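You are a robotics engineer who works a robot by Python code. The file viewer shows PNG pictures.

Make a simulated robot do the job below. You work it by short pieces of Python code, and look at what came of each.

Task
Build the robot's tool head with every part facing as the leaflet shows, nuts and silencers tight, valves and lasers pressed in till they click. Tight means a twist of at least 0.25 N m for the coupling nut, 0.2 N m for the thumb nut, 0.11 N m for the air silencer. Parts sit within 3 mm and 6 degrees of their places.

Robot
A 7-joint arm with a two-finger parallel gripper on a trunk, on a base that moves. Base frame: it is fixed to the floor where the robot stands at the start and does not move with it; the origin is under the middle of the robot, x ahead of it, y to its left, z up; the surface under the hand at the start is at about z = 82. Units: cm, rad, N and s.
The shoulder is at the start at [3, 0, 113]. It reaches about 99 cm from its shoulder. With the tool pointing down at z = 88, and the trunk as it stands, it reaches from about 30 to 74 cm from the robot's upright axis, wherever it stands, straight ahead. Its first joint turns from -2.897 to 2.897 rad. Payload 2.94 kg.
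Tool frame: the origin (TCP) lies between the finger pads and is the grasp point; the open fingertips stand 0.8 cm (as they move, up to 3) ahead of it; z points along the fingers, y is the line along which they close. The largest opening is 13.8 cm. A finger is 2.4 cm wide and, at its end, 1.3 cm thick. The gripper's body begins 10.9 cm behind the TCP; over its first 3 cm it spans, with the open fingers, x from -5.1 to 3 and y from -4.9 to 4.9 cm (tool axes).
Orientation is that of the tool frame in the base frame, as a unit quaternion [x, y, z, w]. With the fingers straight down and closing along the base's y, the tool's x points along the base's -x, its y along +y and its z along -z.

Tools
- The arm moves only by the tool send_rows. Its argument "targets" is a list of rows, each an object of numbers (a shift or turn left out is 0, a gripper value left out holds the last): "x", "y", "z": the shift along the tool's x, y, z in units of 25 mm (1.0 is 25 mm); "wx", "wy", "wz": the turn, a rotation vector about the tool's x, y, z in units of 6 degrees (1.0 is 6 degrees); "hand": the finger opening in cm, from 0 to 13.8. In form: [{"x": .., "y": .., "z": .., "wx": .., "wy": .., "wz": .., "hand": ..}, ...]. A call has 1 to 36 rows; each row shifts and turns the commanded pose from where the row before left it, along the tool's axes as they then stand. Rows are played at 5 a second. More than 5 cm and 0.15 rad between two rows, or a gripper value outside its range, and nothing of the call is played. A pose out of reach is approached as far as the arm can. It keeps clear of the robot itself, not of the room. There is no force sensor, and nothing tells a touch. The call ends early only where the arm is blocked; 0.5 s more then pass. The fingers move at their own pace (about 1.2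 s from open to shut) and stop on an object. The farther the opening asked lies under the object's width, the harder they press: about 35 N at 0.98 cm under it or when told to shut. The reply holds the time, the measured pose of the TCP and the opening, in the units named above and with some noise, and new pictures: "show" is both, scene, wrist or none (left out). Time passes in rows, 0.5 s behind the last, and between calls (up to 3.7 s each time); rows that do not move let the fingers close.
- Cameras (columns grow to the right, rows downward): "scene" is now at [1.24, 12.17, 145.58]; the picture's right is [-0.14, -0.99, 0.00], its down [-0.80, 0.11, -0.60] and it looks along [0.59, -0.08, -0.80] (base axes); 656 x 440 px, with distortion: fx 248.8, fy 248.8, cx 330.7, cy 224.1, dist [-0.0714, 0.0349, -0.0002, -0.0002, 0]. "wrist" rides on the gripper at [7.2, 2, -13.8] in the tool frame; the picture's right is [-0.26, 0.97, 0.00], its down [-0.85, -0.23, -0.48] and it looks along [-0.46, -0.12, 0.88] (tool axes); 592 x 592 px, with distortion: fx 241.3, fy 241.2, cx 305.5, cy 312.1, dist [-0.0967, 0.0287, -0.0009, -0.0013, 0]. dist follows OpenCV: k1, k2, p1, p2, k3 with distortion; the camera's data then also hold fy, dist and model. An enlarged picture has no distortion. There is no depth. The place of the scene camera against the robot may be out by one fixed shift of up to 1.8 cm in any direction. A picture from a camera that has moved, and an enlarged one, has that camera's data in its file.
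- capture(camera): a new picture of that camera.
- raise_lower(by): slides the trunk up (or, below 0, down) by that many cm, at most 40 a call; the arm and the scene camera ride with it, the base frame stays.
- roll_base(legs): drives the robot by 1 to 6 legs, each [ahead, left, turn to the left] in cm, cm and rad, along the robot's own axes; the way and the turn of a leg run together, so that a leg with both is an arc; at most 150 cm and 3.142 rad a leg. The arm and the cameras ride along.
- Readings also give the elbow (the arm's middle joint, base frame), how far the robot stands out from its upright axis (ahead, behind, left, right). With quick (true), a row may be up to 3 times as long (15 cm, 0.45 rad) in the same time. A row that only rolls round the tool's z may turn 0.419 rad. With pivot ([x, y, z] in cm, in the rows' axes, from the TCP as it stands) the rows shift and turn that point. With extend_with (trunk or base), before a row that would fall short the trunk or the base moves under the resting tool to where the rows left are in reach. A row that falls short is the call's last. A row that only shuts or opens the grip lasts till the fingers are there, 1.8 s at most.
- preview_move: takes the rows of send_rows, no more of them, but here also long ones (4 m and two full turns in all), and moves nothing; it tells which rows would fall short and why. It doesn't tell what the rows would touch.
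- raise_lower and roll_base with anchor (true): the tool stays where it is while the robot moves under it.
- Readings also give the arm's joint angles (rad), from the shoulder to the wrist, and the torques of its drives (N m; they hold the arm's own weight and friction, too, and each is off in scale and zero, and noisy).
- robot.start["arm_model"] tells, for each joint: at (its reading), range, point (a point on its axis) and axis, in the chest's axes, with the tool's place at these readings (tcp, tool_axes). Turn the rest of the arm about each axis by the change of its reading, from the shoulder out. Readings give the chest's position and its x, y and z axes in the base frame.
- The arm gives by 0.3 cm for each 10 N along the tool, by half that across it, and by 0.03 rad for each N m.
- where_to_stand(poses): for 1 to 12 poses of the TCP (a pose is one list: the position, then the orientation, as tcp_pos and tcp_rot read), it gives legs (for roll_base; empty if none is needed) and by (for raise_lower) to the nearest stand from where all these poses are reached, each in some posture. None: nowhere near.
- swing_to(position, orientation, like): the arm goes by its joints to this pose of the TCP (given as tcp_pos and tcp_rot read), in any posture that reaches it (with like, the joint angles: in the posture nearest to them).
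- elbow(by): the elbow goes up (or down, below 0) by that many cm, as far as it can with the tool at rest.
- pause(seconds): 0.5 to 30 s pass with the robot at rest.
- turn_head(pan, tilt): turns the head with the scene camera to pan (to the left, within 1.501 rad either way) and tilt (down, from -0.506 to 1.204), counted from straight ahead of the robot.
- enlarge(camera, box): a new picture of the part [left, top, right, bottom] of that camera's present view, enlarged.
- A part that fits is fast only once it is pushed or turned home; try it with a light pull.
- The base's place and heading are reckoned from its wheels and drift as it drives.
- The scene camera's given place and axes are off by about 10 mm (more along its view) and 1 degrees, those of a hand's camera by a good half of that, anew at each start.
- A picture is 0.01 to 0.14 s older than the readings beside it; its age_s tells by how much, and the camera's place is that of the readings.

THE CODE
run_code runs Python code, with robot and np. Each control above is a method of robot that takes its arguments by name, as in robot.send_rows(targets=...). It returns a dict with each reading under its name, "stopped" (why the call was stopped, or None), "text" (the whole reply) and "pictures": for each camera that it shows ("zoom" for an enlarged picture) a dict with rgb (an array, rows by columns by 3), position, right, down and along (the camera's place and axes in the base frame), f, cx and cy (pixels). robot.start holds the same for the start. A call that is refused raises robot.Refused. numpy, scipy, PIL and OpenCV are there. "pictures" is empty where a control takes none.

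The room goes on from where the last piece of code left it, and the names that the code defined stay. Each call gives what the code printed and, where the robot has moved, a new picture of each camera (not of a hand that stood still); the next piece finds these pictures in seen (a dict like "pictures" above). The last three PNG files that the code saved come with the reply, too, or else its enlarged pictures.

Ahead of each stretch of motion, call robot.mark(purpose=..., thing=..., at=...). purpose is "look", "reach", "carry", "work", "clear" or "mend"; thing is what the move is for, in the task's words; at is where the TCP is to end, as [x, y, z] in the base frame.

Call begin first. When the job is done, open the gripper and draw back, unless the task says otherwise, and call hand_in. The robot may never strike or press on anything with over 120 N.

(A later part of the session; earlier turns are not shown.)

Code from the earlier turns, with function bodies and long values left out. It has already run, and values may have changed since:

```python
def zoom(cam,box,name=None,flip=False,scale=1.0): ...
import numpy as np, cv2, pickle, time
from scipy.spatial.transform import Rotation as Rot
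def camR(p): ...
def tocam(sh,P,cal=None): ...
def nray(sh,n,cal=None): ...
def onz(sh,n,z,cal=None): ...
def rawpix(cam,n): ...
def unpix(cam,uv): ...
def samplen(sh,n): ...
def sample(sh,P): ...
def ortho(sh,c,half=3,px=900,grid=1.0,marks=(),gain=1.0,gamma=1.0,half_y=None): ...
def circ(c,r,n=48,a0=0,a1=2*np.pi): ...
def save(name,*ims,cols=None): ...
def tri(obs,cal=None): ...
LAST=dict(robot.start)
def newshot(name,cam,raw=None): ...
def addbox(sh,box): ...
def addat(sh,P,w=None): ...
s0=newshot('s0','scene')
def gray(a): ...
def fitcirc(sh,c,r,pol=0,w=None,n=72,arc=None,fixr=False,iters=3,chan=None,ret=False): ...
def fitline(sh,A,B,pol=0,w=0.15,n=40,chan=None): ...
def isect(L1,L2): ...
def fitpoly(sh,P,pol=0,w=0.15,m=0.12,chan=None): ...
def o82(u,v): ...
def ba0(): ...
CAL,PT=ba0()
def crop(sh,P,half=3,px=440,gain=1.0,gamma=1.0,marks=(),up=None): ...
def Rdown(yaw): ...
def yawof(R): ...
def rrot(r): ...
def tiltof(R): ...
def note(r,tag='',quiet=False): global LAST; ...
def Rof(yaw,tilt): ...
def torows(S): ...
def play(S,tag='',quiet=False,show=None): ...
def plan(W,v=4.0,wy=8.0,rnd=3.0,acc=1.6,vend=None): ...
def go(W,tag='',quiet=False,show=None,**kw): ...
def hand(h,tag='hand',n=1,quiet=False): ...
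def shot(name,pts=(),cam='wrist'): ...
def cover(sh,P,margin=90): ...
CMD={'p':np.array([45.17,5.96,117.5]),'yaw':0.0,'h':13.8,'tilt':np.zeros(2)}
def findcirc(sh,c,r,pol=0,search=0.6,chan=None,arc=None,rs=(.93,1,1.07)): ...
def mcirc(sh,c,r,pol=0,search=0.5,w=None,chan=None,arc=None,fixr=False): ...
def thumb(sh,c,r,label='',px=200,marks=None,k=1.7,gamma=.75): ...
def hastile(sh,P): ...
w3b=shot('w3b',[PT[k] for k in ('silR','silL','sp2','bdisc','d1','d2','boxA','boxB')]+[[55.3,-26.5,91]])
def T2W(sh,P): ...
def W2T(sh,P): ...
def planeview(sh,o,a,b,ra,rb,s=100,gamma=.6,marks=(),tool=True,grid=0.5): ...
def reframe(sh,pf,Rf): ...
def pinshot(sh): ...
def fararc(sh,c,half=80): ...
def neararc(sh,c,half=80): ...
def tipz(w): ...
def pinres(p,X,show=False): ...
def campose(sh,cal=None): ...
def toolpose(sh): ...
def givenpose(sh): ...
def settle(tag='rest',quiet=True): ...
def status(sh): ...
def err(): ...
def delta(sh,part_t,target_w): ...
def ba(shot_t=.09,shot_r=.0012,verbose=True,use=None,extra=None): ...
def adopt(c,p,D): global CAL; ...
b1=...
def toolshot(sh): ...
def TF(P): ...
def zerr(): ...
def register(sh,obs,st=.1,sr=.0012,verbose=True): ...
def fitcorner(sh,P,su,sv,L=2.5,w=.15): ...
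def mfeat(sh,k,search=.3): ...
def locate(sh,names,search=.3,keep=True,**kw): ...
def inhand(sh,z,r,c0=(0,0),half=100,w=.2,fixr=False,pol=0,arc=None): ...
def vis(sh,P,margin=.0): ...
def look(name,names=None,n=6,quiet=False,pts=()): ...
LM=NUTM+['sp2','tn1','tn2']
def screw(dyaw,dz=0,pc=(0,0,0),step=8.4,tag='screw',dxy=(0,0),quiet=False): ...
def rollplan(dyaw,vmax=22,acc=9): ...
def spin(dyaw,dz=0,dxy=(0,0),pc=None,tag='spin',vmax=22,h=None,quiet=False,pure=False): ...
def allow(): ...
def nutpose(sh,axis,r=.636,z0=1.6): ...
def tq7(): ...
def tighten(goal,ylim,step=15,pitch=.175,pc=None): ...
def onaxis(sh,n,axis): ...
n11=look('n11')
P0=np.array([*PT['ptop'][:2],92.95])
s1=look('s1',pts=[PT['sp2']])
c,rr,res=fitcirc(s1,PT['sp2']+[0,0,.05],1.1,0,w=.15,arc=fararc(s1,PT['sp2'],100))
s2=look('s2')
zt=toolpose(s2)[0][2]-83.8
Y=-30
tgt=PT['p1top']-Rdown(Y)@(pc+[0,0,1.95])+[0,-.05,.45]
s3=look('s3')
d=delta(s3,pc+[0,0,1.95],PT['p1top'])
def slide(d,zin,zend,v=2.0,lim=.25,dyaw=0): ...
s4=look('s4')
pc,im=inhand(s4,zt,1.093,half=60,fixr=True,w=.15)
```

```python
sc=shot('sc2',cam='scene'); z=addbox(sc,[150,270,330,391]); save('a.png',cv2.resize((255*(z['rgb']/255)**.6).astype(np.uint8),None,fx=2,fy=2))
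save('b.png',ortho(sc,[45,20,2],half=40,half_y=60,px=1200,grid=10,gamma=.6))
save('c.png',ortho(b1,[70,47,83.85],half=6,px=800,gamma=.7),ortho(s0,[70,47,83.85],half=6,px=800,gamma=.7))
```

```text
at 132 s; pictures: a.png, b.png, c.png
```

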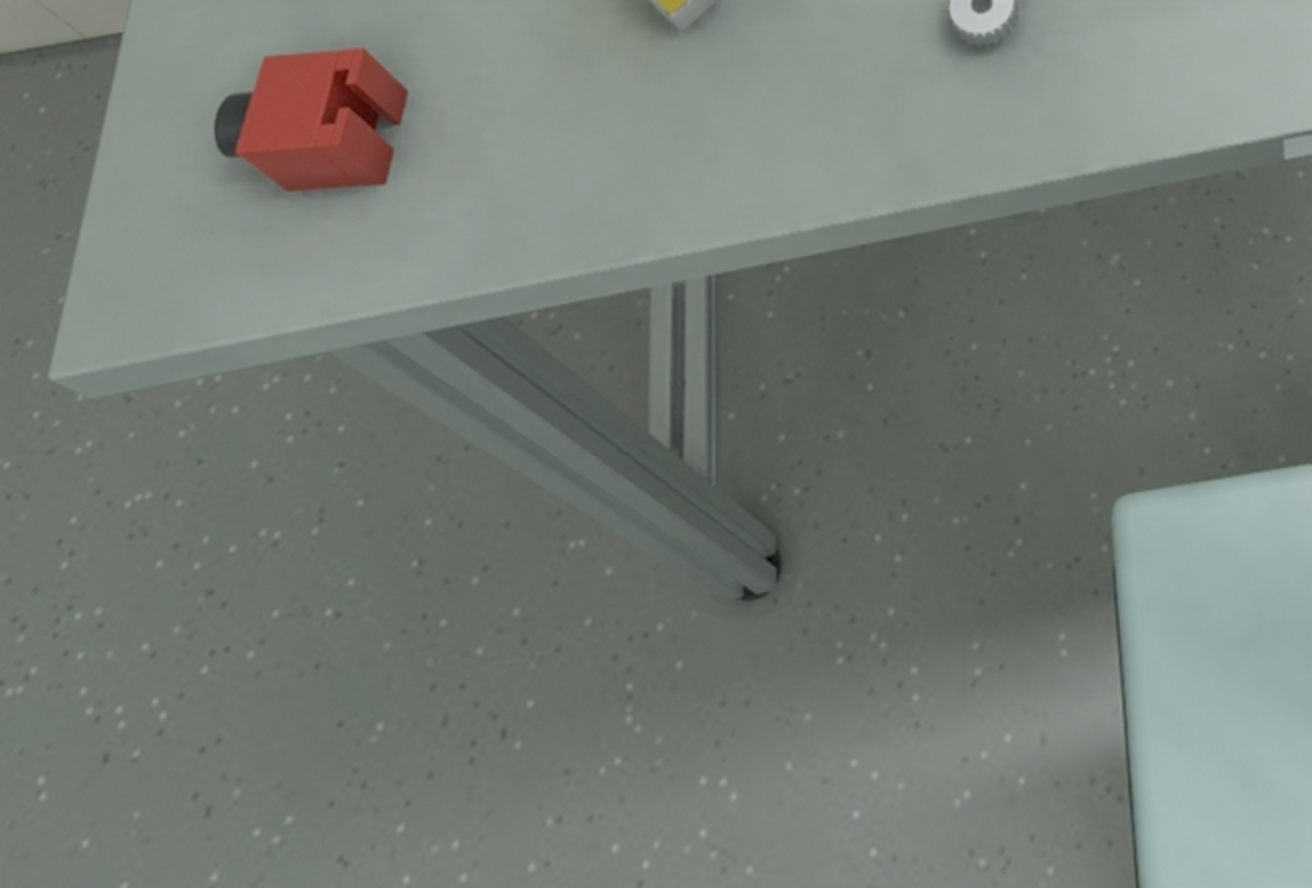

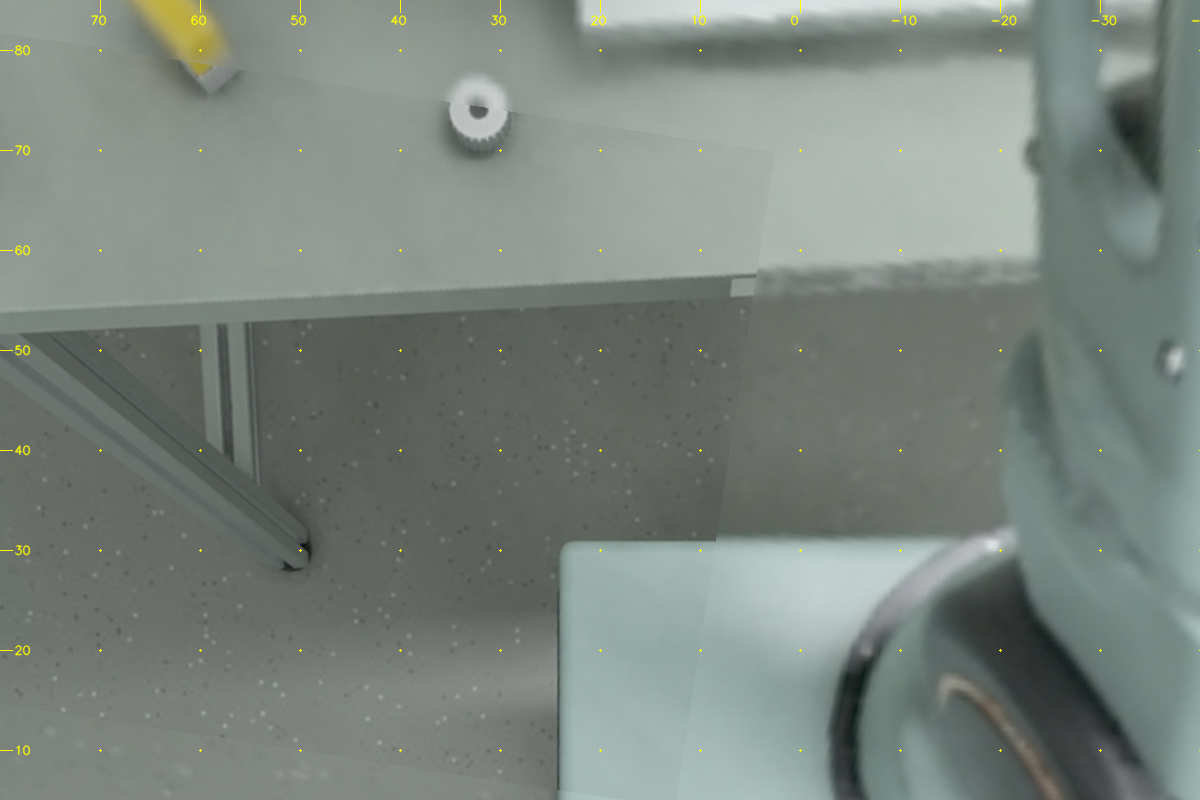

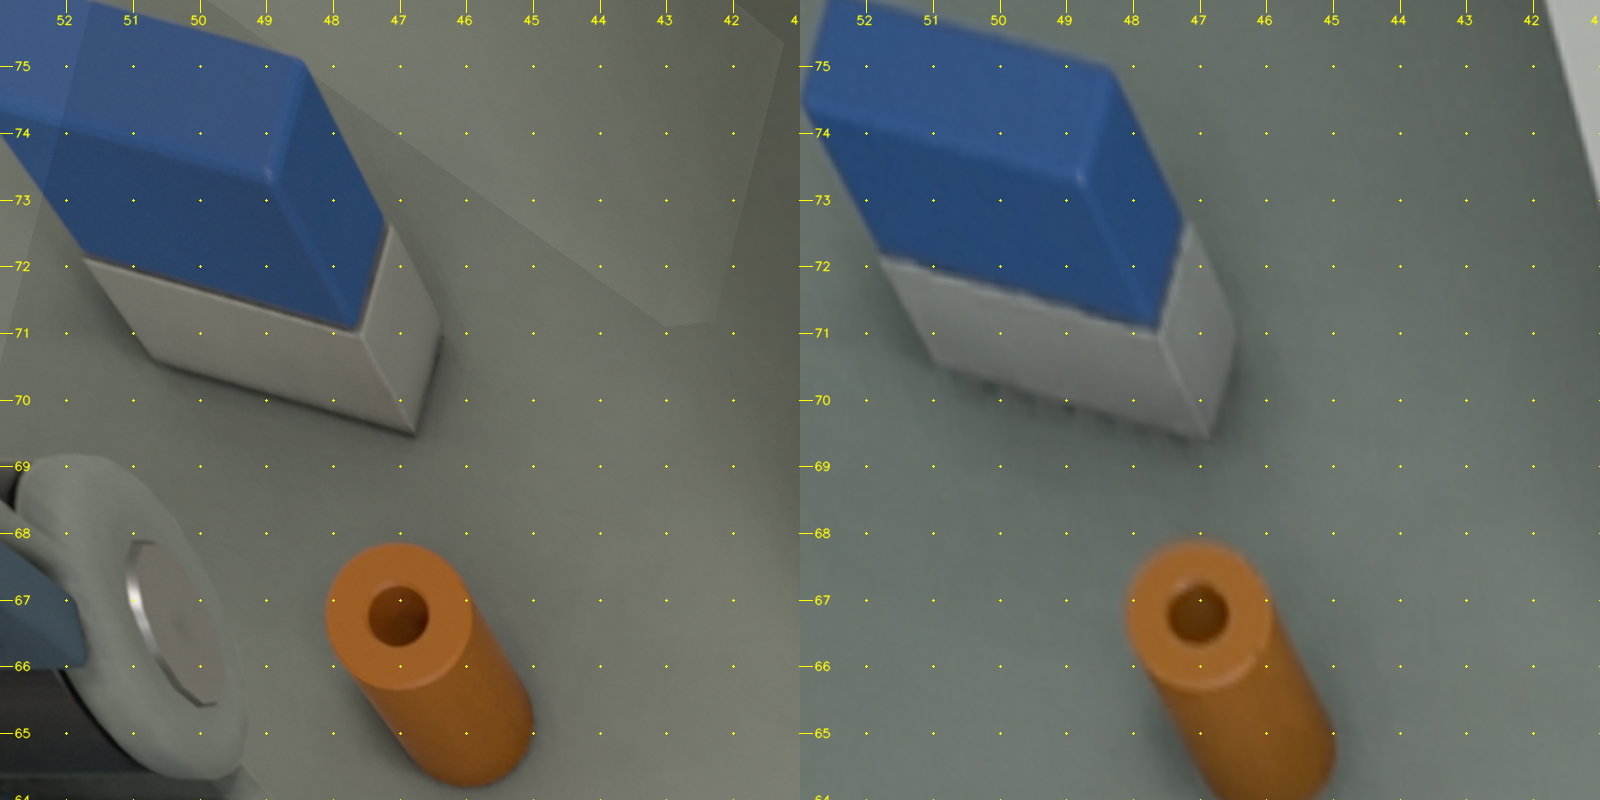

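```python
def prev(P,yaw):
    S=[(CMD['p']+[0,0,9],CMD['yaw'],None,np.zeros(2)),(np.array([P[0],P[1],max(P[2],97)]),yaw,None,np.zeros(2)),(np.array(P,float),yaw,None,np.zeros(2))]
    return robot.preview_move(targets=torows(S))['text']
for r_,az,z_,yaw in ((21.5,20,85.3,0),(21.5,20,85.3,120),(23,20,85.3,120),(25,20,85.3,120),(25,20,85.3,20),(27,20,85.3,20),(69.5,30,85.5,30),(70.3,30,85.5,30),(71,30,85.5,30)):
    print(r_,az,yaw,prev([3+r_*np.cos(np.radians(az)),r_*np.sin(np.radians(az)),z_],yaw)[:330])
def Q(yaw): return Rot.from_matrix(Rdown(yaw)).as_quat().tolist()
poses=[[66.75,47.03,85.3]+Q(0),[66.75,47.03,93]+Q(0),[74.4,-18.2,87]+Q(0),[74.4,-18.2,95]+Q(0),[74.1,-7.6,85.3]+Q(0),[31.9,21.15,85.3]+Q(90),[40.85,13.3,95]+Q(0),[54.5,50.5,86]+Q(0),[56.2,-41.2,86]+Q(0)]
print(robot.where_to_stand(poses=poses)['text'])
print(robot.where_to_stand(poses=poses+[[72.45,49.8,86]+Q(0),[72.45,49.8,92]+Q(0)])['text'])
```

```text
21.5 20 0 would fall short: row 2, 3 (row 2: joint 4 at its end (1 is at the shoulder); short by 2.8 cm and 0.07 rad; the last pose is in reach with the trunk moved by -20.0 cm; with extend_with the robot looks for a place from which the rows are in reach)
21.5 20 120 would fall short: row 2, 3 (row 2: joint 4 at its end (1 is at the shoulder); short by 2.6 cm and 0.349 rad; the last pose is in reach with the trunk moved by -20.0 cm; with extend_with the robot looks for a place from which the rows are in reach)
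23 20 120 would fall short: row 2, 3 (row 2: joint 4 at its end (1 is at the shoulder); short by 1.3 cm and 0.175 rad; the last pose is in reach with the trunk moved by -15.0 cm; with extend_with the robot looks for a place from which the rows are in reach)
25 20 120 would fall short: row 3 (row 3: joint 4 at its end (1 is at the shoulder); short by 9.5 cm and 0.0 rad; the last pose is in reach with the trunk moved by -10.0 cm; with extend_with the robot looks for a place from which the rows are in reach)
25 20 20 would fall short: row 3 (row 3: joint 4 at its end (1 is at the shoulder); short by 9.7 cm and 0.0 rad; the last pose is in reach with the trunk moved by -10.0 cm; with extend_with the robot looks for a place from which the rows are in reach)
27 20 20 every row is in reach
69.5 30 30 every row is in reach
70.3 30 30 every row is in reach
71 30 30 would fall short: row 2 (row 2: the arm is stretched; short by 0.7 cm and 0.017 rad; another posture of the arm reaches the last pose; with extend_with the robot looks for a place from which the rows are in reach)
legs: [[30.0, 7.5, 0.0], [0.0, 0.0, 0.262]]
by: -30.0
legs: [[30.0, 7.5, 0.0], [0.0, 0.0, 0.524]]
by: -30.0
at 132 s; pictures: scene, wrist
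```

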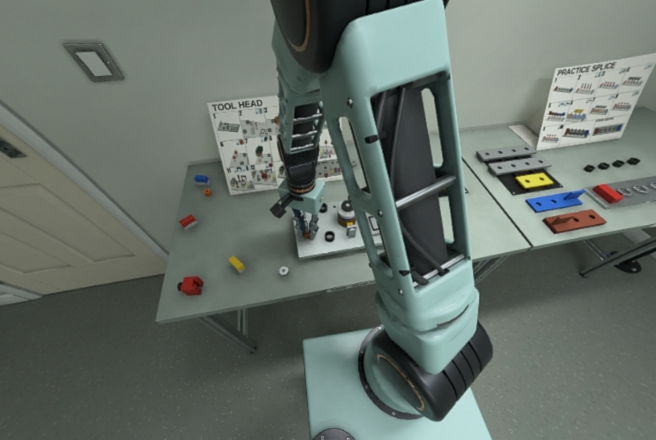

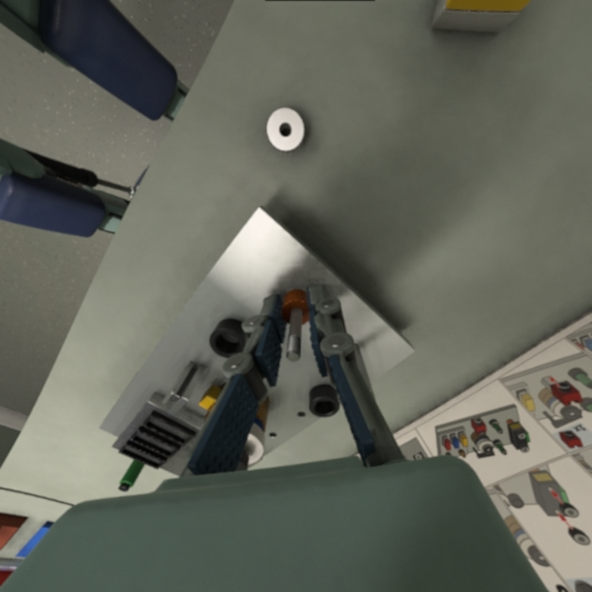

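```python
robot.mark(purpose='clear',thing='first orange spacer',at=[40.9,13.2,98])
hand(3.4,'open')
go([dict(z=98.2,v=3)],'up')
def roll(ahead,left):
    b0=np.array(LAST['robot x, y, heading']); p0=np.array(LAST['tcp_pos']); c0=np.array(LAST['chest position'])
    r=robot.roll_base(legs=[[ahead,left,0]]); b1=np.array(r['robot x, y, heading'])
    dh=b1[2]-b0[2]; Rz=Rot.from_euler('z',dh).as_matrix()
    CMD['p']=np.r_[b1[:2],0]+Rz@(CMD['p']-np.r_[b0[:2],0]); CMD['yaw']+=np.degrees(dh)
    print(r['text']); note(r,'rolled'); return r
robot.mark(purpose='reach',thing='second orange spacer',at=[66.75,47.03,85.4])
r=roll(6.5,2.5); STAND=1
settle(quiet=False)
m1=shot('m1'); register(m1,[],verbose=False)
for k in LM:
    if vis(m1,PT[k]): cover(m1,PT[k],120)
ims=[ortho(m1,PT[k],half=1.5,px=220,grid=0,marks=[PT[k]]) for k in LM if vis(m1,PT[k])]; print([k for k in LM if vis(m1,PT[k])])
save('a.png',*ims,cols=7)
```

```text
open t=132.1 p [40.82 13.14 89.31] err [-0.044 -0.003  0.07 ] yaw -30.0 (-0.13) tilt [-0.33  0.09] w 3.41 j7 0.714 tq [-0.17, -13.09, -0.48, -4.75, 0.03, 0.21, 0.1]
up t=133.6 p [40.76 13.18 98.15] err [-0.104  0.037 -0.05 ] yaw -30.0 (-0.13) tilt [-0.08  0.14] w 3.37 j7 0.78 tq [0.32, -10.67, 0.09, -6.08, 0.11, 0.22, 0.04]
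time_s: 134.8
tcp_pos: [47.59, 15.74, 98.14]
tcp_rot: [0.259, 0.966, -0.001, 0.0]
width: 3.39
joint angles: [-0.543, 0.262, -0.234, 2.075, 0.082, 0.813, 0.785]
joint torques: [0.13, -11.59, 0.07, -5.67, 0.03, 0.04, 0.05]
elbow: [20.44, 7.98, 146.87]
trunk travel left (down, up): [-35.0, 10.4]
robot x, y, heading: [6.62, 2.8, 0.0]
stands out: [46.1, 28.3, 28.3, 28.3]
chest position: [6.58, 2.5, 113.08]
chest axes: [[1.0, -0.0006, -0.0002], [0.0006, 1.0, -0.0001], [0.0002, 0.0001, 1.0]]
head pan, tilt: [-0.141, 0.934]
rolled t=134.8 p [47.59 15.74 98.14] err [ 0.086  0.027 -0.06 ] yaw -30.0 (-0.02) tilt [-0.03 -0.11] w 3.39 j7 0.785 tq [0.13, -11.59, 0.07, -5.67, 0.03, 0.04, 0.05]
rest t=135.3 p [47.59 15.74 98.15] err [ 0.086  0.027 -0.05 ] yaw -30.0 (-0.02) tilt [-0.03 -0.11] w 3.39 j7 0.785 tq [0.14, -11.27, 0.16, -5.88, 0.07, 0.13, 0.03]
['p1top', 'p2top', 'lasF', 'cFR', 'cFL', 'tn1', 'tn2']
at 135 s; pictures: scene, wrist, a.png
```

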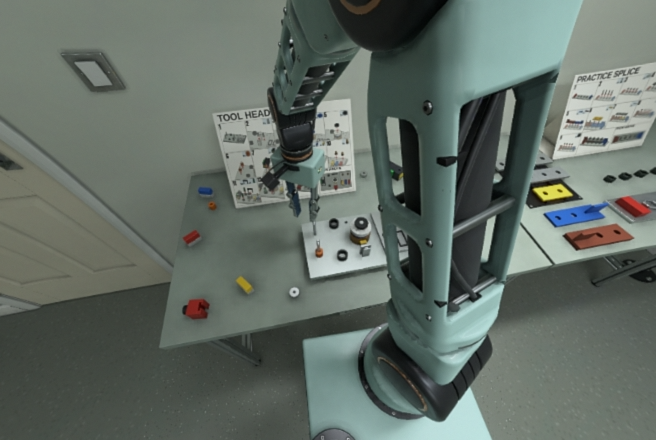

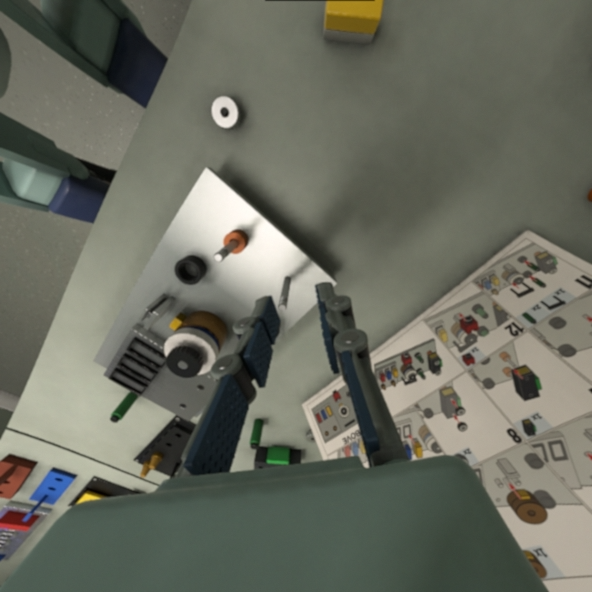

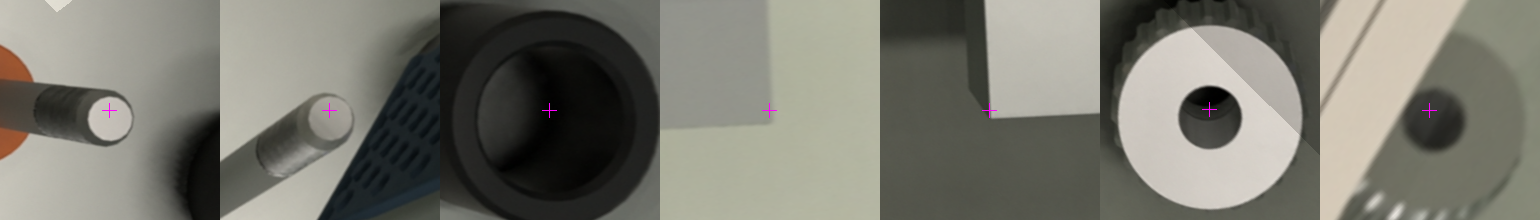

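```python
ims=locate(m1,['p1top','p2top','lasF','cFR','cFL','tn1'],st=.3,keep=False); status(m1)
PT['sp1']=np.array([66.75,47.03,83.8]); TL=np.array([4.9,-6.3]); Y=37.8; Rg=Rof(Y,TL); print(Rg)
G=np.array([66.75,47.03,83.15])-Rg@[0,0,2.2]; print(G)
S=plan([dict(p=[61,41,97],yaw=25,tilt=TL*.8,r=4),dict(p=G+[-.2,-.15,6],yaw=Y,tilt=TL,r=2),dict(p=G+[0,0,1.9],v=2)],v=4.3)
print(robot.preview_move(targets=torows(S))['text']); play(S,'over spacer'); settle()
s5=shot('s5',[PT['sp1'],[72.4,49.8,85],[72.4,51.8,85],[72.4,48,85],[54.5,50.5,85],[53,52,85],[56,49,85]]); register(s5,[]); status(s5)
c,rr,res=fitcirc(s5,PT['sp1'],1.093,0,w=.25,arc=fararc(s5,PT['sp1'],100),iters=4); print(c,rr,res,W2T(s5,c))
save('b.png',ortho(s5,c,half=2,px=600,marks=[circ(c,rr)],grid=.5,gamma=.7),crop(s5,c,3,600,gamma=.7))
```

```text
['p1top', 'p2top', 'lasF', 'cFR', 'cFL', 'tn1'] reg m1 6 dp [0.223 0.088 0.019] dr [ 0.07 -0.05  0.12] res mm [0.04 0.12 0.09 0.05 0.05 0.03]
 m1 tool [47.586 15.686 98.174] -cmd [ 0.081 -0.028 -0.026] given-cmd [-0.142 -0.116 -0.046] read-cmd [ 0.086  0.027 -0.05 ] yaw -30.09 tilt [ 0.06 -0.02] w 3.39
[[-0.783 -0.613  0.11 ]
 [-0.607  0.79   0.085]
 [-0.139  0.    -0.99 ]]
[66.509 46.842 85.329]
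every row is in reach
over spacer t=138.5 p [66.6  46.73 87.21] err [ 0.091 -0.112 -0.019] yaw 37.8 (-0.39) tilt [6.23 4.77] w 3.39 j7 0.04 tq [0.14, -22.89, 0.99, -7.88, 0.08, -0.08, 0.1]
 reg s5 0 dp [-0.026  0.101 -0.03 ] dr [0. 0. 0.] res mm []
 s5 tool [66.636 46.659 87.22 ] -cmd [ 0.127 -0.184 -0.009] given-cmd [ 0.152 -0.285  0.021] read-cmd [ 0.101 -0.082 -0.039] yaw 37.27 tilt [6.27 4.81] w 3.39
[66.678 46.91  83.8  ] 1.095903165385897 0.003855459185524922 [0.288 0.173 3.413]
at 139 s; pictures: scene, wrist, b.png
```

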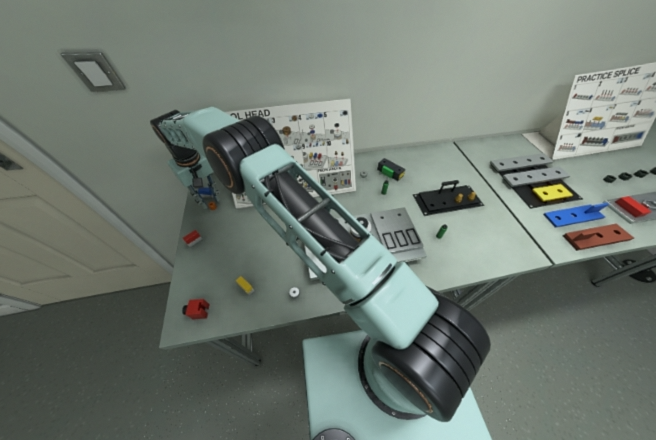

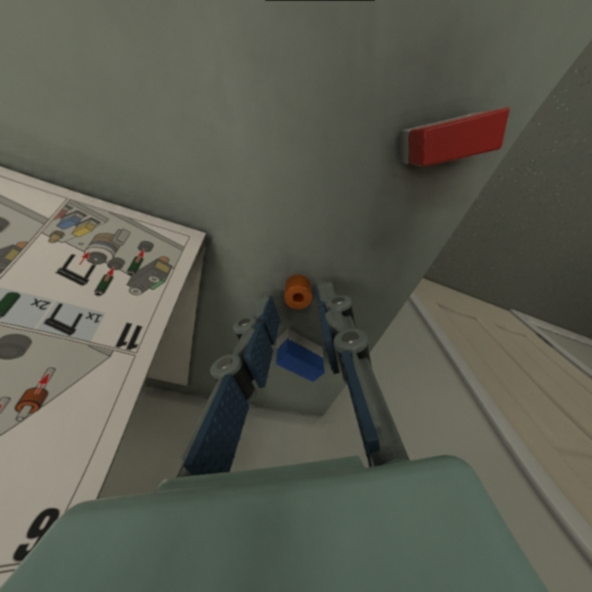

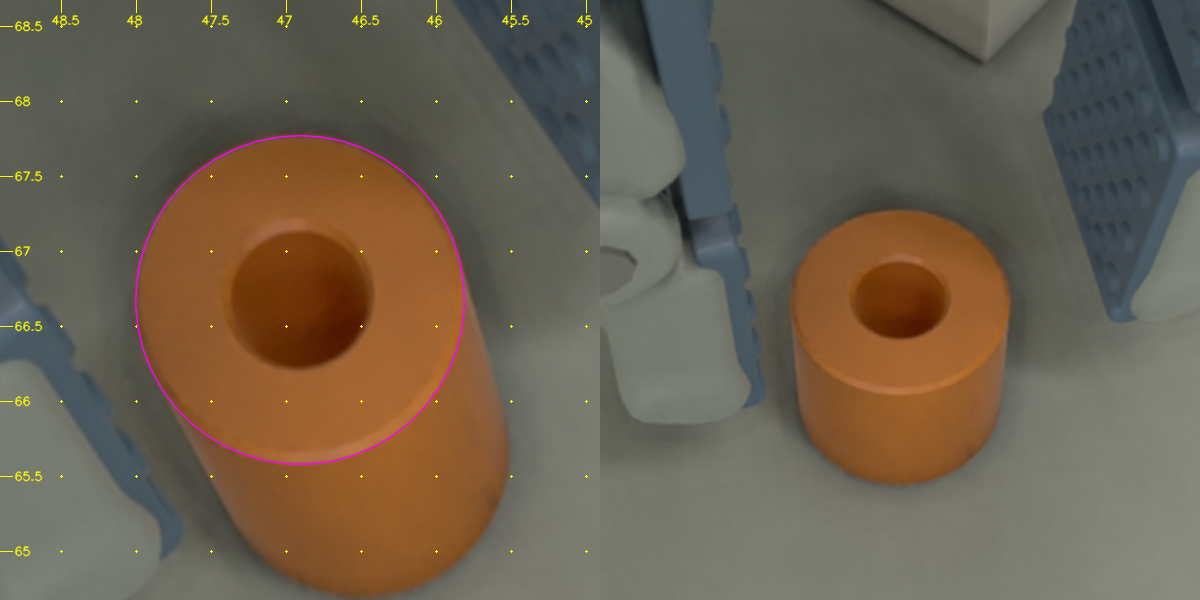

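```python
d=np.array([c[0],c[1],83.15])-T2W(s5,[0,0,2.2]); print(d)
go(dict(p=CMD['p']+d,v=1.2),'at spacer')
hand(1.2,'grip')
s6=shot('s6',[PT['sp1']]); register(s6,[]); status(s6)
c,rr,res=fitcirc(s6,c,1.093,0,w=.2,arc=fararc(s6,c,60),fixr=True); pc=W2T(s6,c); Rgrip=toolpose(s6)[1]; print(c,pc)
robot.mark(purpose='carry',thing='second orange spacer',at=[47.45,13.5,89.3])
tgt=PT['p2top']-Rg@pc+[0,0,1.95+.45]; print(tgt)
S=plan([dict(p=CMD['p']+[-.2,-.15,4.5],v=2,r=1.5),dict(p=[59,39,97]),dict(p=[48.5,15.5,99.3],r=2.5),dict(p=tgt+[0,0,1.5],r=.7),dict(p=tgt,v=1.2)],v=4.3)
print(robot.preview_move(targets=torows(S))['text']); play(S,'over stud'); settle()
s7=look('s7',pts=[T2W(s6,pc)-s6['cmd'][0]+CMD['p']])
P=T2W(s7,pc); c,rr,res=fitcirc(s7,P,1.093,0,w=.15,arc=fararc(s7,P,60),fixr=True); print(W2T(s7,c),res)
ax=toolpose(s7)[1]@Rgrip.T@[0,0,-1]; print('axis',ax); d=PT['p2top']-(c+ax*1.95); print(d)
c3,rr,res=fitcirc(s7,c+ax*1.9,1.1,0,w=.1,arc=neararc(s7,P,50),fixr=True); print('bottom',c3,c+ax*1.9,res)
save('a.png',*s7['ims']); save('b.png',ortho(s7,c,half=2,px=600,marks=[circ(c,1.093)[i:i+2] for i in range(0,46,4)],grid=.5,gamma=.7),crop(s7,c-[0,0,1],3,600,gamma=.7,marks=[circ(c+ax*1.9,1.1)[i:i+2] for i in range(0,46,2)]))
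```

```text
[-0.199  0.067 -1.891]
at spacer t=139.8 p [66.41 46.76 85.29] err [ 0.1   -0.149 -0.048] yaw 37.8 (-0.39) tilt [6.23 4.77] w 3.39 j7 0.044 tq [0.49, -23.98, 0.87, -7.51, 0.07, -0.24, 0.09]
grip t=140.5 p [66.42 46.75 85.29] err [ 0.11  -0.159 -0.048] yaw 37.8 (-0.13) tilt [6.19 4.89] w 2.19 j7 0.038 tq [-0.05, -23.28, 1.02, -7.61, 0.06, -0.13, 0.05]
 reg s6 0 dp [ 0.061  0.079 -0.04 ] dr [-0. -0. -0.] res mm []
 s6 tool [66.359 46.671 85.33 ] -cmd [ 0.049 -0.238 -0.008] given-cmd [-0.012 -0.317  0.031] read-cmd [ 0.11  -0.159 -0.048] yaw 37.64 tilt [6.21 4.77] w 2.19
[66.643 46.898 83.8  ] [-0.151  0.007  1.565]
[47.352 13.436 97.003]
every row is in reach
over stud t=143.9 p [47.26 13.44 96.91] err [-0.092  0.004 -0.093] yaw 37.8 (-0.02) tilt [6.11 4.75] w 2.19 j7 -0.461 tq [-0.04, -10.57, 0.7, -5.66, 0.11, -0.18, 0.06]
  ['p1top', 'lasF', 'lasB', 'hoopL', 'cFL', 'hoopR'] reg s7 6 dp [ 0.181  0.201 -0.05 ] dr [-0.   -0.05  0.03] res mm [0.04 0.09 0.02 0.01 0.02 0.04]
 s7 tool [47.377 13.495 96.991] -cmd [ 0.025  0.059 -0.013] given-cmd [-0.157 -0.142  0.037] read-cmd [-0.092  0.004 -0.073] yaw 37.70 tilt [6.3  4.85] w 2.19
[-0.14   0.008  1.563] 0.0019480101226999995
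axis [ 0.002  0.001 -1.   ]
[-0.019 -0.054 -0.437]
bottom [47.653 13.718 93.562] [47.656 13.72  93.562] 0.0007749843562635013
at 144 s; pictures: scene, wrist, a.png, b.png
```

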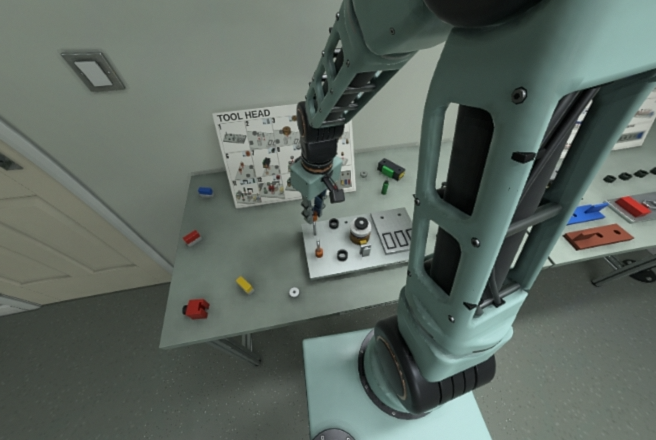

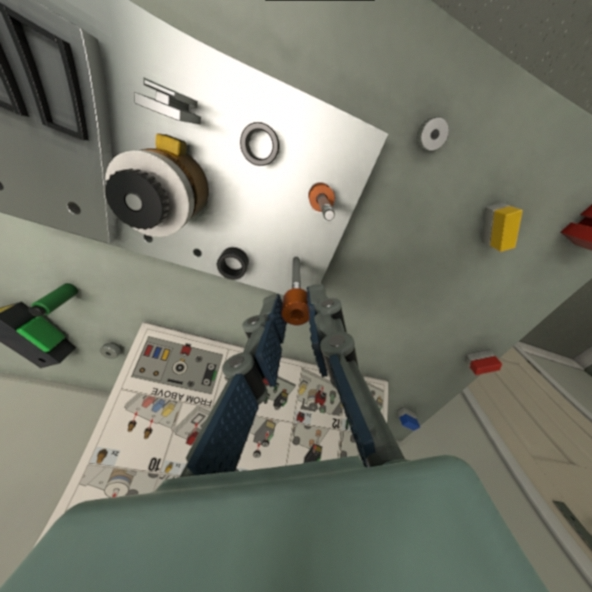

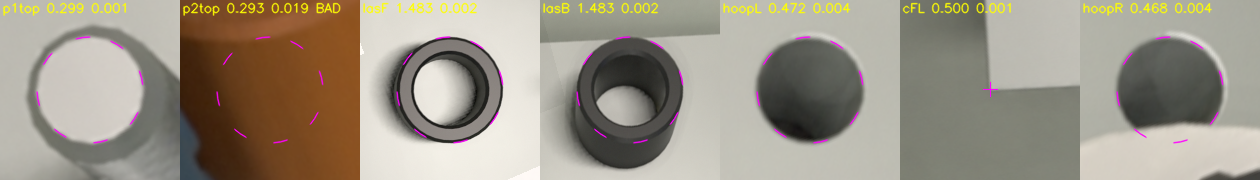

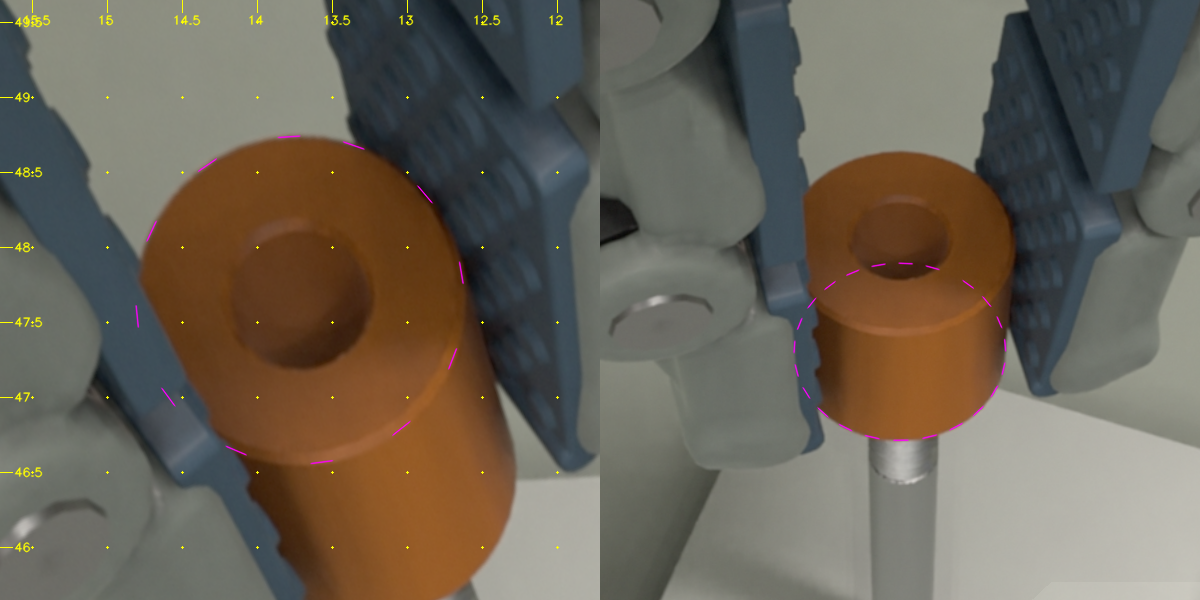

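```python
slide(d,.6,89.33)
s8=look('s8'); print('spacer top edge',T2W(s8,pc))
Cb=(PT['boxA']+PT['boxB'])/2
save('b.png',ortho(w3b,Cb,half=6,px=800,gamma=.6),ortho(s0,Cb,half=6,px=800,gamma=.6))
save('a.png',crop(s8,CMD['p']-[0,0,2],4,600,gamma=.7))
```

```text
enter t=145.3 p [47.28 13.45 95.89] err [-0.053  0.068 -0.076] yaw 37.8 (-0.13) tilt [6.26 4.67] w 2.19 j7 -0.468 tq [0.15, -10.75, 0.77, -5.74, 0.22, -0.21, 0.0]
[-0.089  0.035 -0.025]
seat t=146.5 p [47.33 13.52 89.34] err [-0.003  0.138  0.01 ] yaw 37.8 (-0.02) tilt [6.32 4.82] w 2.19 j7 -0.476 tq [0.52, -10.99, 0.02, -3.05, -0.07, 0.13, 0.04]
[-0.002 -0.025  0.001]
  ['p1top', 'lasF', 'lasB', 'cFL', 'hoopL', 'tn1'] reg s8 6 dp [ 0.076  0.204 -0.018] dr [-0.   -0.02  0.04] res mm [0.03 0.15 0.03 0.03 0.05 0.04]
 s8 tool [47.408 13.398 89.304] -cmd [ 0.075  0.015 -0.026] given-cmd [-0.    -0.188 -0.008] read-cmd [-0.003  0.138  0.01 ] yaw 37.73 tilt [6.34 4.97] w 2.19
spacer top edge [47.695 13.631 87.776]
at 146 s; pictures: scene, wrist, b.png, a.png
```

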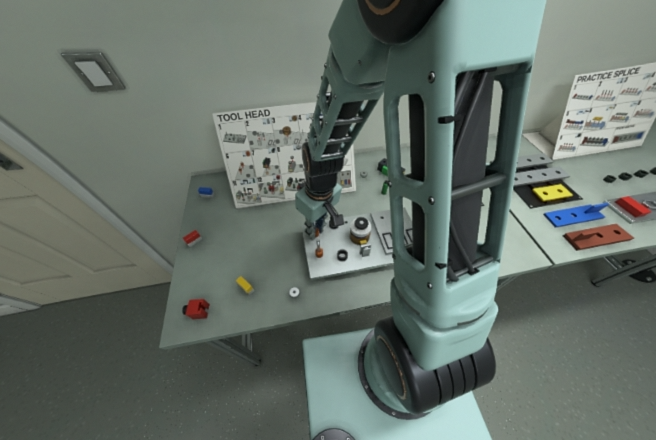

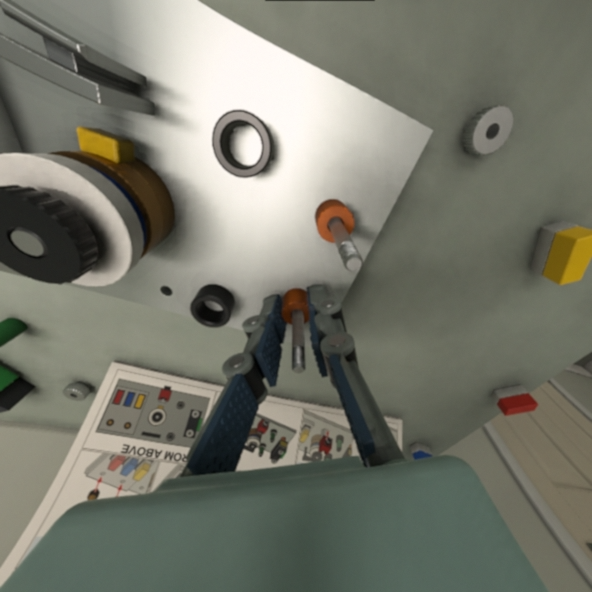

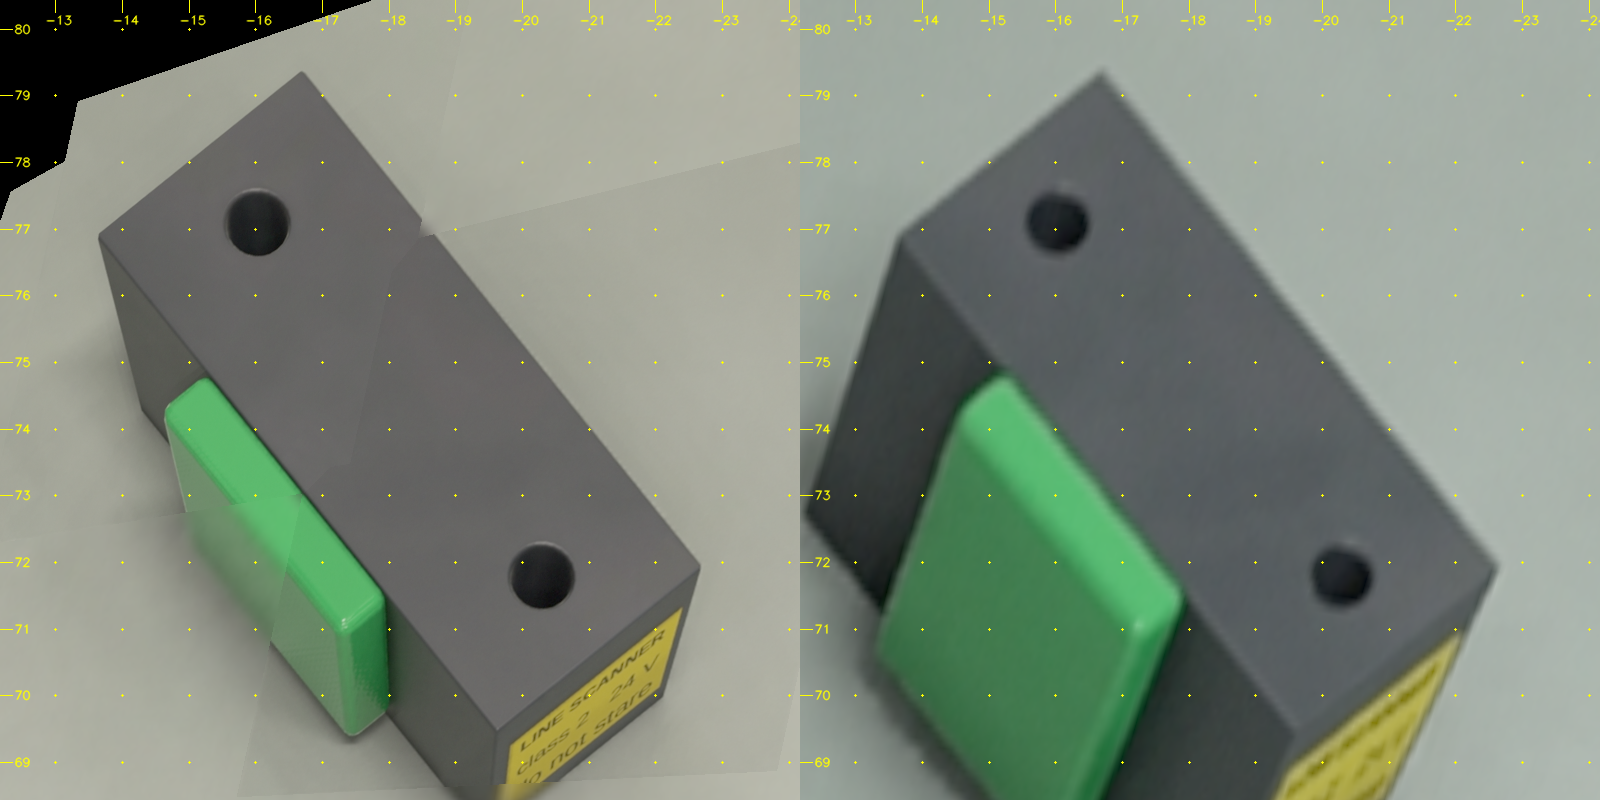

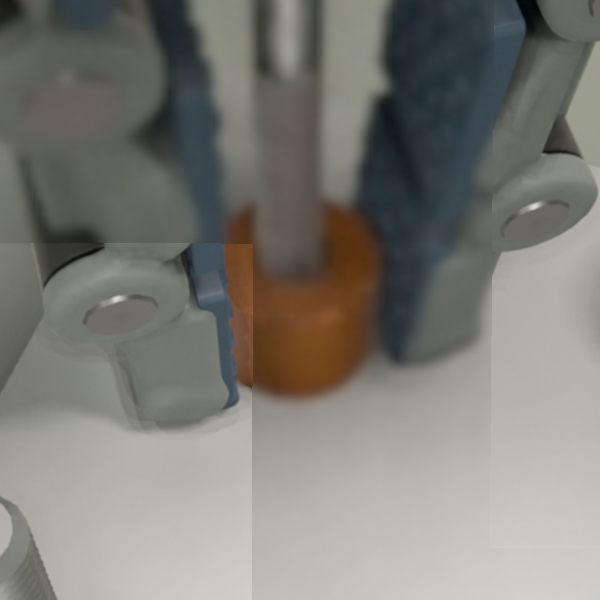

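```python
robot.mark(purpose='clear',thing='second orange spacer',at=[47.3,13.4,98])
hand(3.4,'open')
robot.mark(purpose='reach',thing='line scanner box',at=[74.44,-18.16,85.7])
S=plan([dict(z=96,v=3,r=1),dict(p=[48,12,99],r=1.5),dict(p=[60,-12,98],yaw=-15,h=8,tilt=[0,0],r=5),dict(p=[73.4,-18.1,94],yaw=-48,h=11.2,r=3),dict(p=[74.4,-18.2,88.6],yaw=-51.2,v=2)],v=4.3)
print(robot.preview_move(targets=torows(S))['text']); play(S,'over box'); settle()
x1=look('x1',['boxA','boxB','tn2'],pts=[[64.8,-12.7,87]]); print(W2T(x1,PT['boxA']),W2T(x1,PT['boxB']))
save('a.png',*x1['ims'])
```

```text
open t=147.1 p [47.36 13.32 89.07] err [ 0.027 -0.062 -0.26 ] yaw 37.8 (-0.02) tilt [6.32 4.82] w 3.4 j7 -0.478 tq [-0.36, -11.4, 0.52, -4.49, 0.03, -0.11, 0.09]
every row is in reach
over box t=151.5 p [ 74.37 -18.35  88.61] err [-0.03 -0.15  0.01] yaw -51.2 (-0.24) tilt [ 0.1  -0.05] w 11.21 j7 0.459 tq [-0.28, -22.54, -1.0, -7.0, 0.17, 0.09, 0.01]
  ['boxB', 'boxA', 'tn2'] reg x1 3 dp [0.111 0.173 0.035] dr [ 0.02 -0.01  0.06] res mm [0.07 0.06 0.06]
 x1 tool [ 74.473 -18.233  88.609] -cmd [ 0.073 -0.033  0.009] given-cmd [-0.038 -0.207 -0.026] read-cmd [-0.03 -0.12  0.01] yaw -51.17 tilt [ 0.09 -0.01] w 11.21
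[ 0.081 -3.386  3.204] [0.082 3.417 3.211]
at 152 s; pictures: scene, wrist, a.png
```

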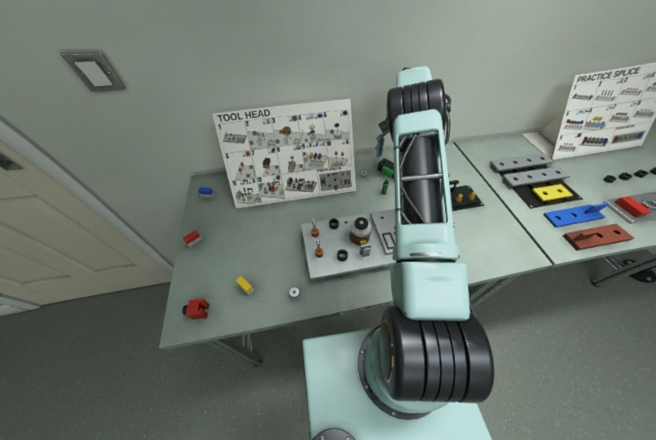

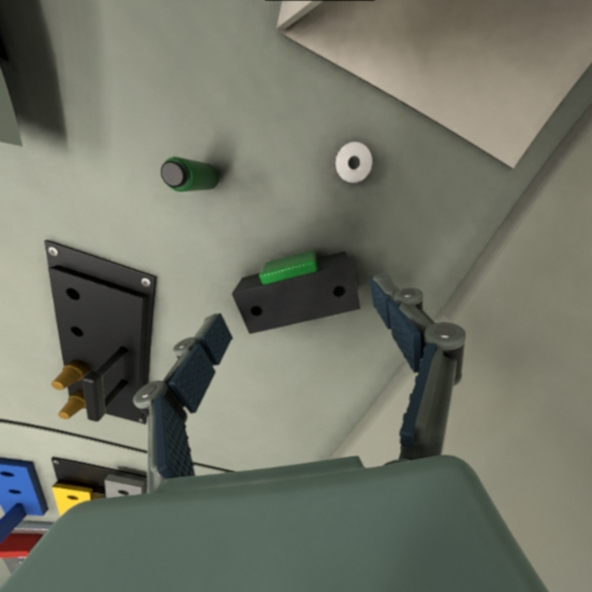

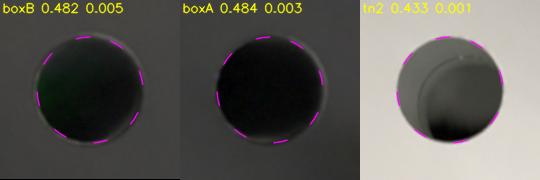

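```python
d=Cb-T2W(x1,[0,0,3.2]); print(d)
go(dict(p=[CMD['p'][0]+d[0],CMD['p'][1]+d[1],85.7],h=10.8,v=1.5),'at box')
hand(8.55,'grip')
x2=look('x2',['tn2']); zt=toolpose(x2)[0][2]-85.42
def boxholes(sh,zt,y0=3.4):
    out=[];ims=[]
    for sg in (-1,1):
        cover(sh,T2W(sh,[0,sg*y0,zt]),70); q=toolshot(sh); c,rr,res=mcirc(q,TF([0,sg*y0,zt]),.485,1,search=.3); out.append(TF(c)); ims.append(thumb(q,c,rr,'%.3f %.3f'%(rr,res),px=300,gamma=.5))
    print(' bores',out[0],out[1],'span',np.linalg.norm(out[0]-out[1])); return out,ims
(hA,hB),ims=boxholes(x2,zt)
robot.mark(purpose='carry',thing='line scanner box',at=[44.24,13.49,91.7])
Cs=(PT['p1top']+PT['p2top'])/2; Y=-87.1; tgt=Cs-Rdown(Y)@((hA+hB)/2+[0,0,3.55])+[-.05,-.03,.45]; print(tgt)
S=plan([dict(p=CMD['p']+[-.3,0,5],v=2,r=1.5),dict(p=[68,-17.5,97],yaw=-55,r=3),dict(p=[57,-8,100],yaw=-68,r=4),dict(p=[45.3,12,100],yaw=Y,r=2.5),dict(p=tgt+[0,0,1.4],r=.6),dict(p=tgt,v=1.2)],v=4.0)
print(robot.preview_move(targets=torows(S))['text']); save('a.png',*ims)
```

```text
[-0.039  0.073 -0.008]
at box t=152.9 p [ 74.32 -18.19  85.65] err [-0.041 -0.063 -0.05 ] yaw -51.2 (-0.24) tilt [-0.05 -0.1 ] w 10.82 j7 0.456 tq [0.07, -23.17, -1.2, -6.53, 0.07, 0.01, -0.02]
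grip t=153.7 p [ 74.33 -18.18  85.67] err [-0.031 -0.053 -0.03 ] yaw -51.2 (-0.14) tilt [0. 0.] w 9.6 j7 0.456 tq [0.47, -22.6, -1.29, -6.09, 0.03, 0.01, 0.02]
  ['tn2'] reg x2 1 dp [-0.119  0.089 -0.056] dr [0.   0.   0.01] res mm [0.01]
 x2 tool [ 74.33  -18.158  85.703] -cmd [-0.031 -0.031  0.003] given-cmd [ 0.088 -0.12   0.059] read-cmd [-0.031 -0.053 -0.03 ] yaw -51.25 tilt [0.09 0.02] w 9.6
 bores [-0.023 -3.373  0.283] [-0.013  3.409  0.283] span 6.781873944377497
[44.175 13.481 97.356]
every row is in reach
at 154 s; pictures: scene, wrist, a.png
```

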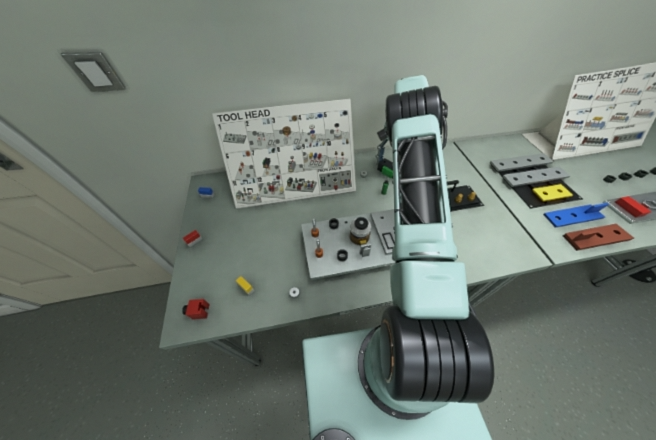

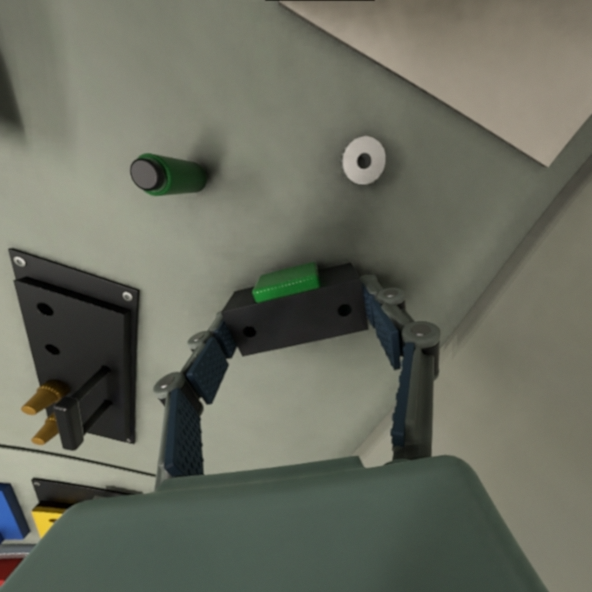

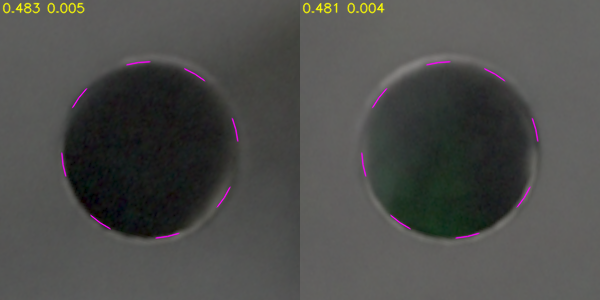

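```python
zt=.32
play(S,'over studs'); settle()
x3=look('x3',['cFL','cBL','tn1','lasF','lasB','hoopL','hoopR','silL','silR','cFR','tn2'],n=8)
(hA,hB),ims=boxholes(x3,zt)
dA=PT['p1top']-T2W(x3,hA+[0,0,3.53]); dB=PT['p2top']-T2W(x3,hB+[0,0,3.53]); print(dA,dB)
cover(x3,T2W(x3,[2,-3.4,4]));cover(x3,T2W(x3,[2,3.4,4]))
save('a.png',*x3['ims']); save('b.png',crop(x3,CMD['p']-[0,0,3],6.5,900,gamma=.6,up=[0,-1,0],marks=[T2W(x3,[[1.98+hA[0],-4.8,z_],[1.98+hB[0],4.8,z_]]) for z_ in (zt,zt+3.53)]),*ims[:1])
```

```text
over studs t=158.1 p [43.95 13.57 97.24] err [-0.225  0.089 -0.116] yaw -87.1 (-0.47) tilt [ 0.08 -0.08] w 9.6 j7 1.723 tq [-0.02, -10.48, -0.35, -6.35, 0.03, 0.14, 0.06]
  ['cBL', 'cFL', 'tn1', 'tn2'] reg x3 4 dp [ 0.068  0.143 -0.078] dr [0.   0.02 0.02] res mm [0.06 0.08 0.07 0.02]
 x3 tool [44.158 13.499 97.272] -cmd [-0.016  0.018 -0.084] given-cmd [-0.084 -0.124 -0.006] read-cmd [-0.225  0.089 -0.106] yaw -87.50 tilt [ 0.03 -0.12] w 9.6
 bores [-0.041 -3.39   0.32 ] [-0.035  3.414  0.32 ] span 6.804352638397179
[ 0.074  0.018 -0.349] [ 0.064  0.062 -0.349]
at 159 s; pictures: scene, wrist, a.png, b.png
```

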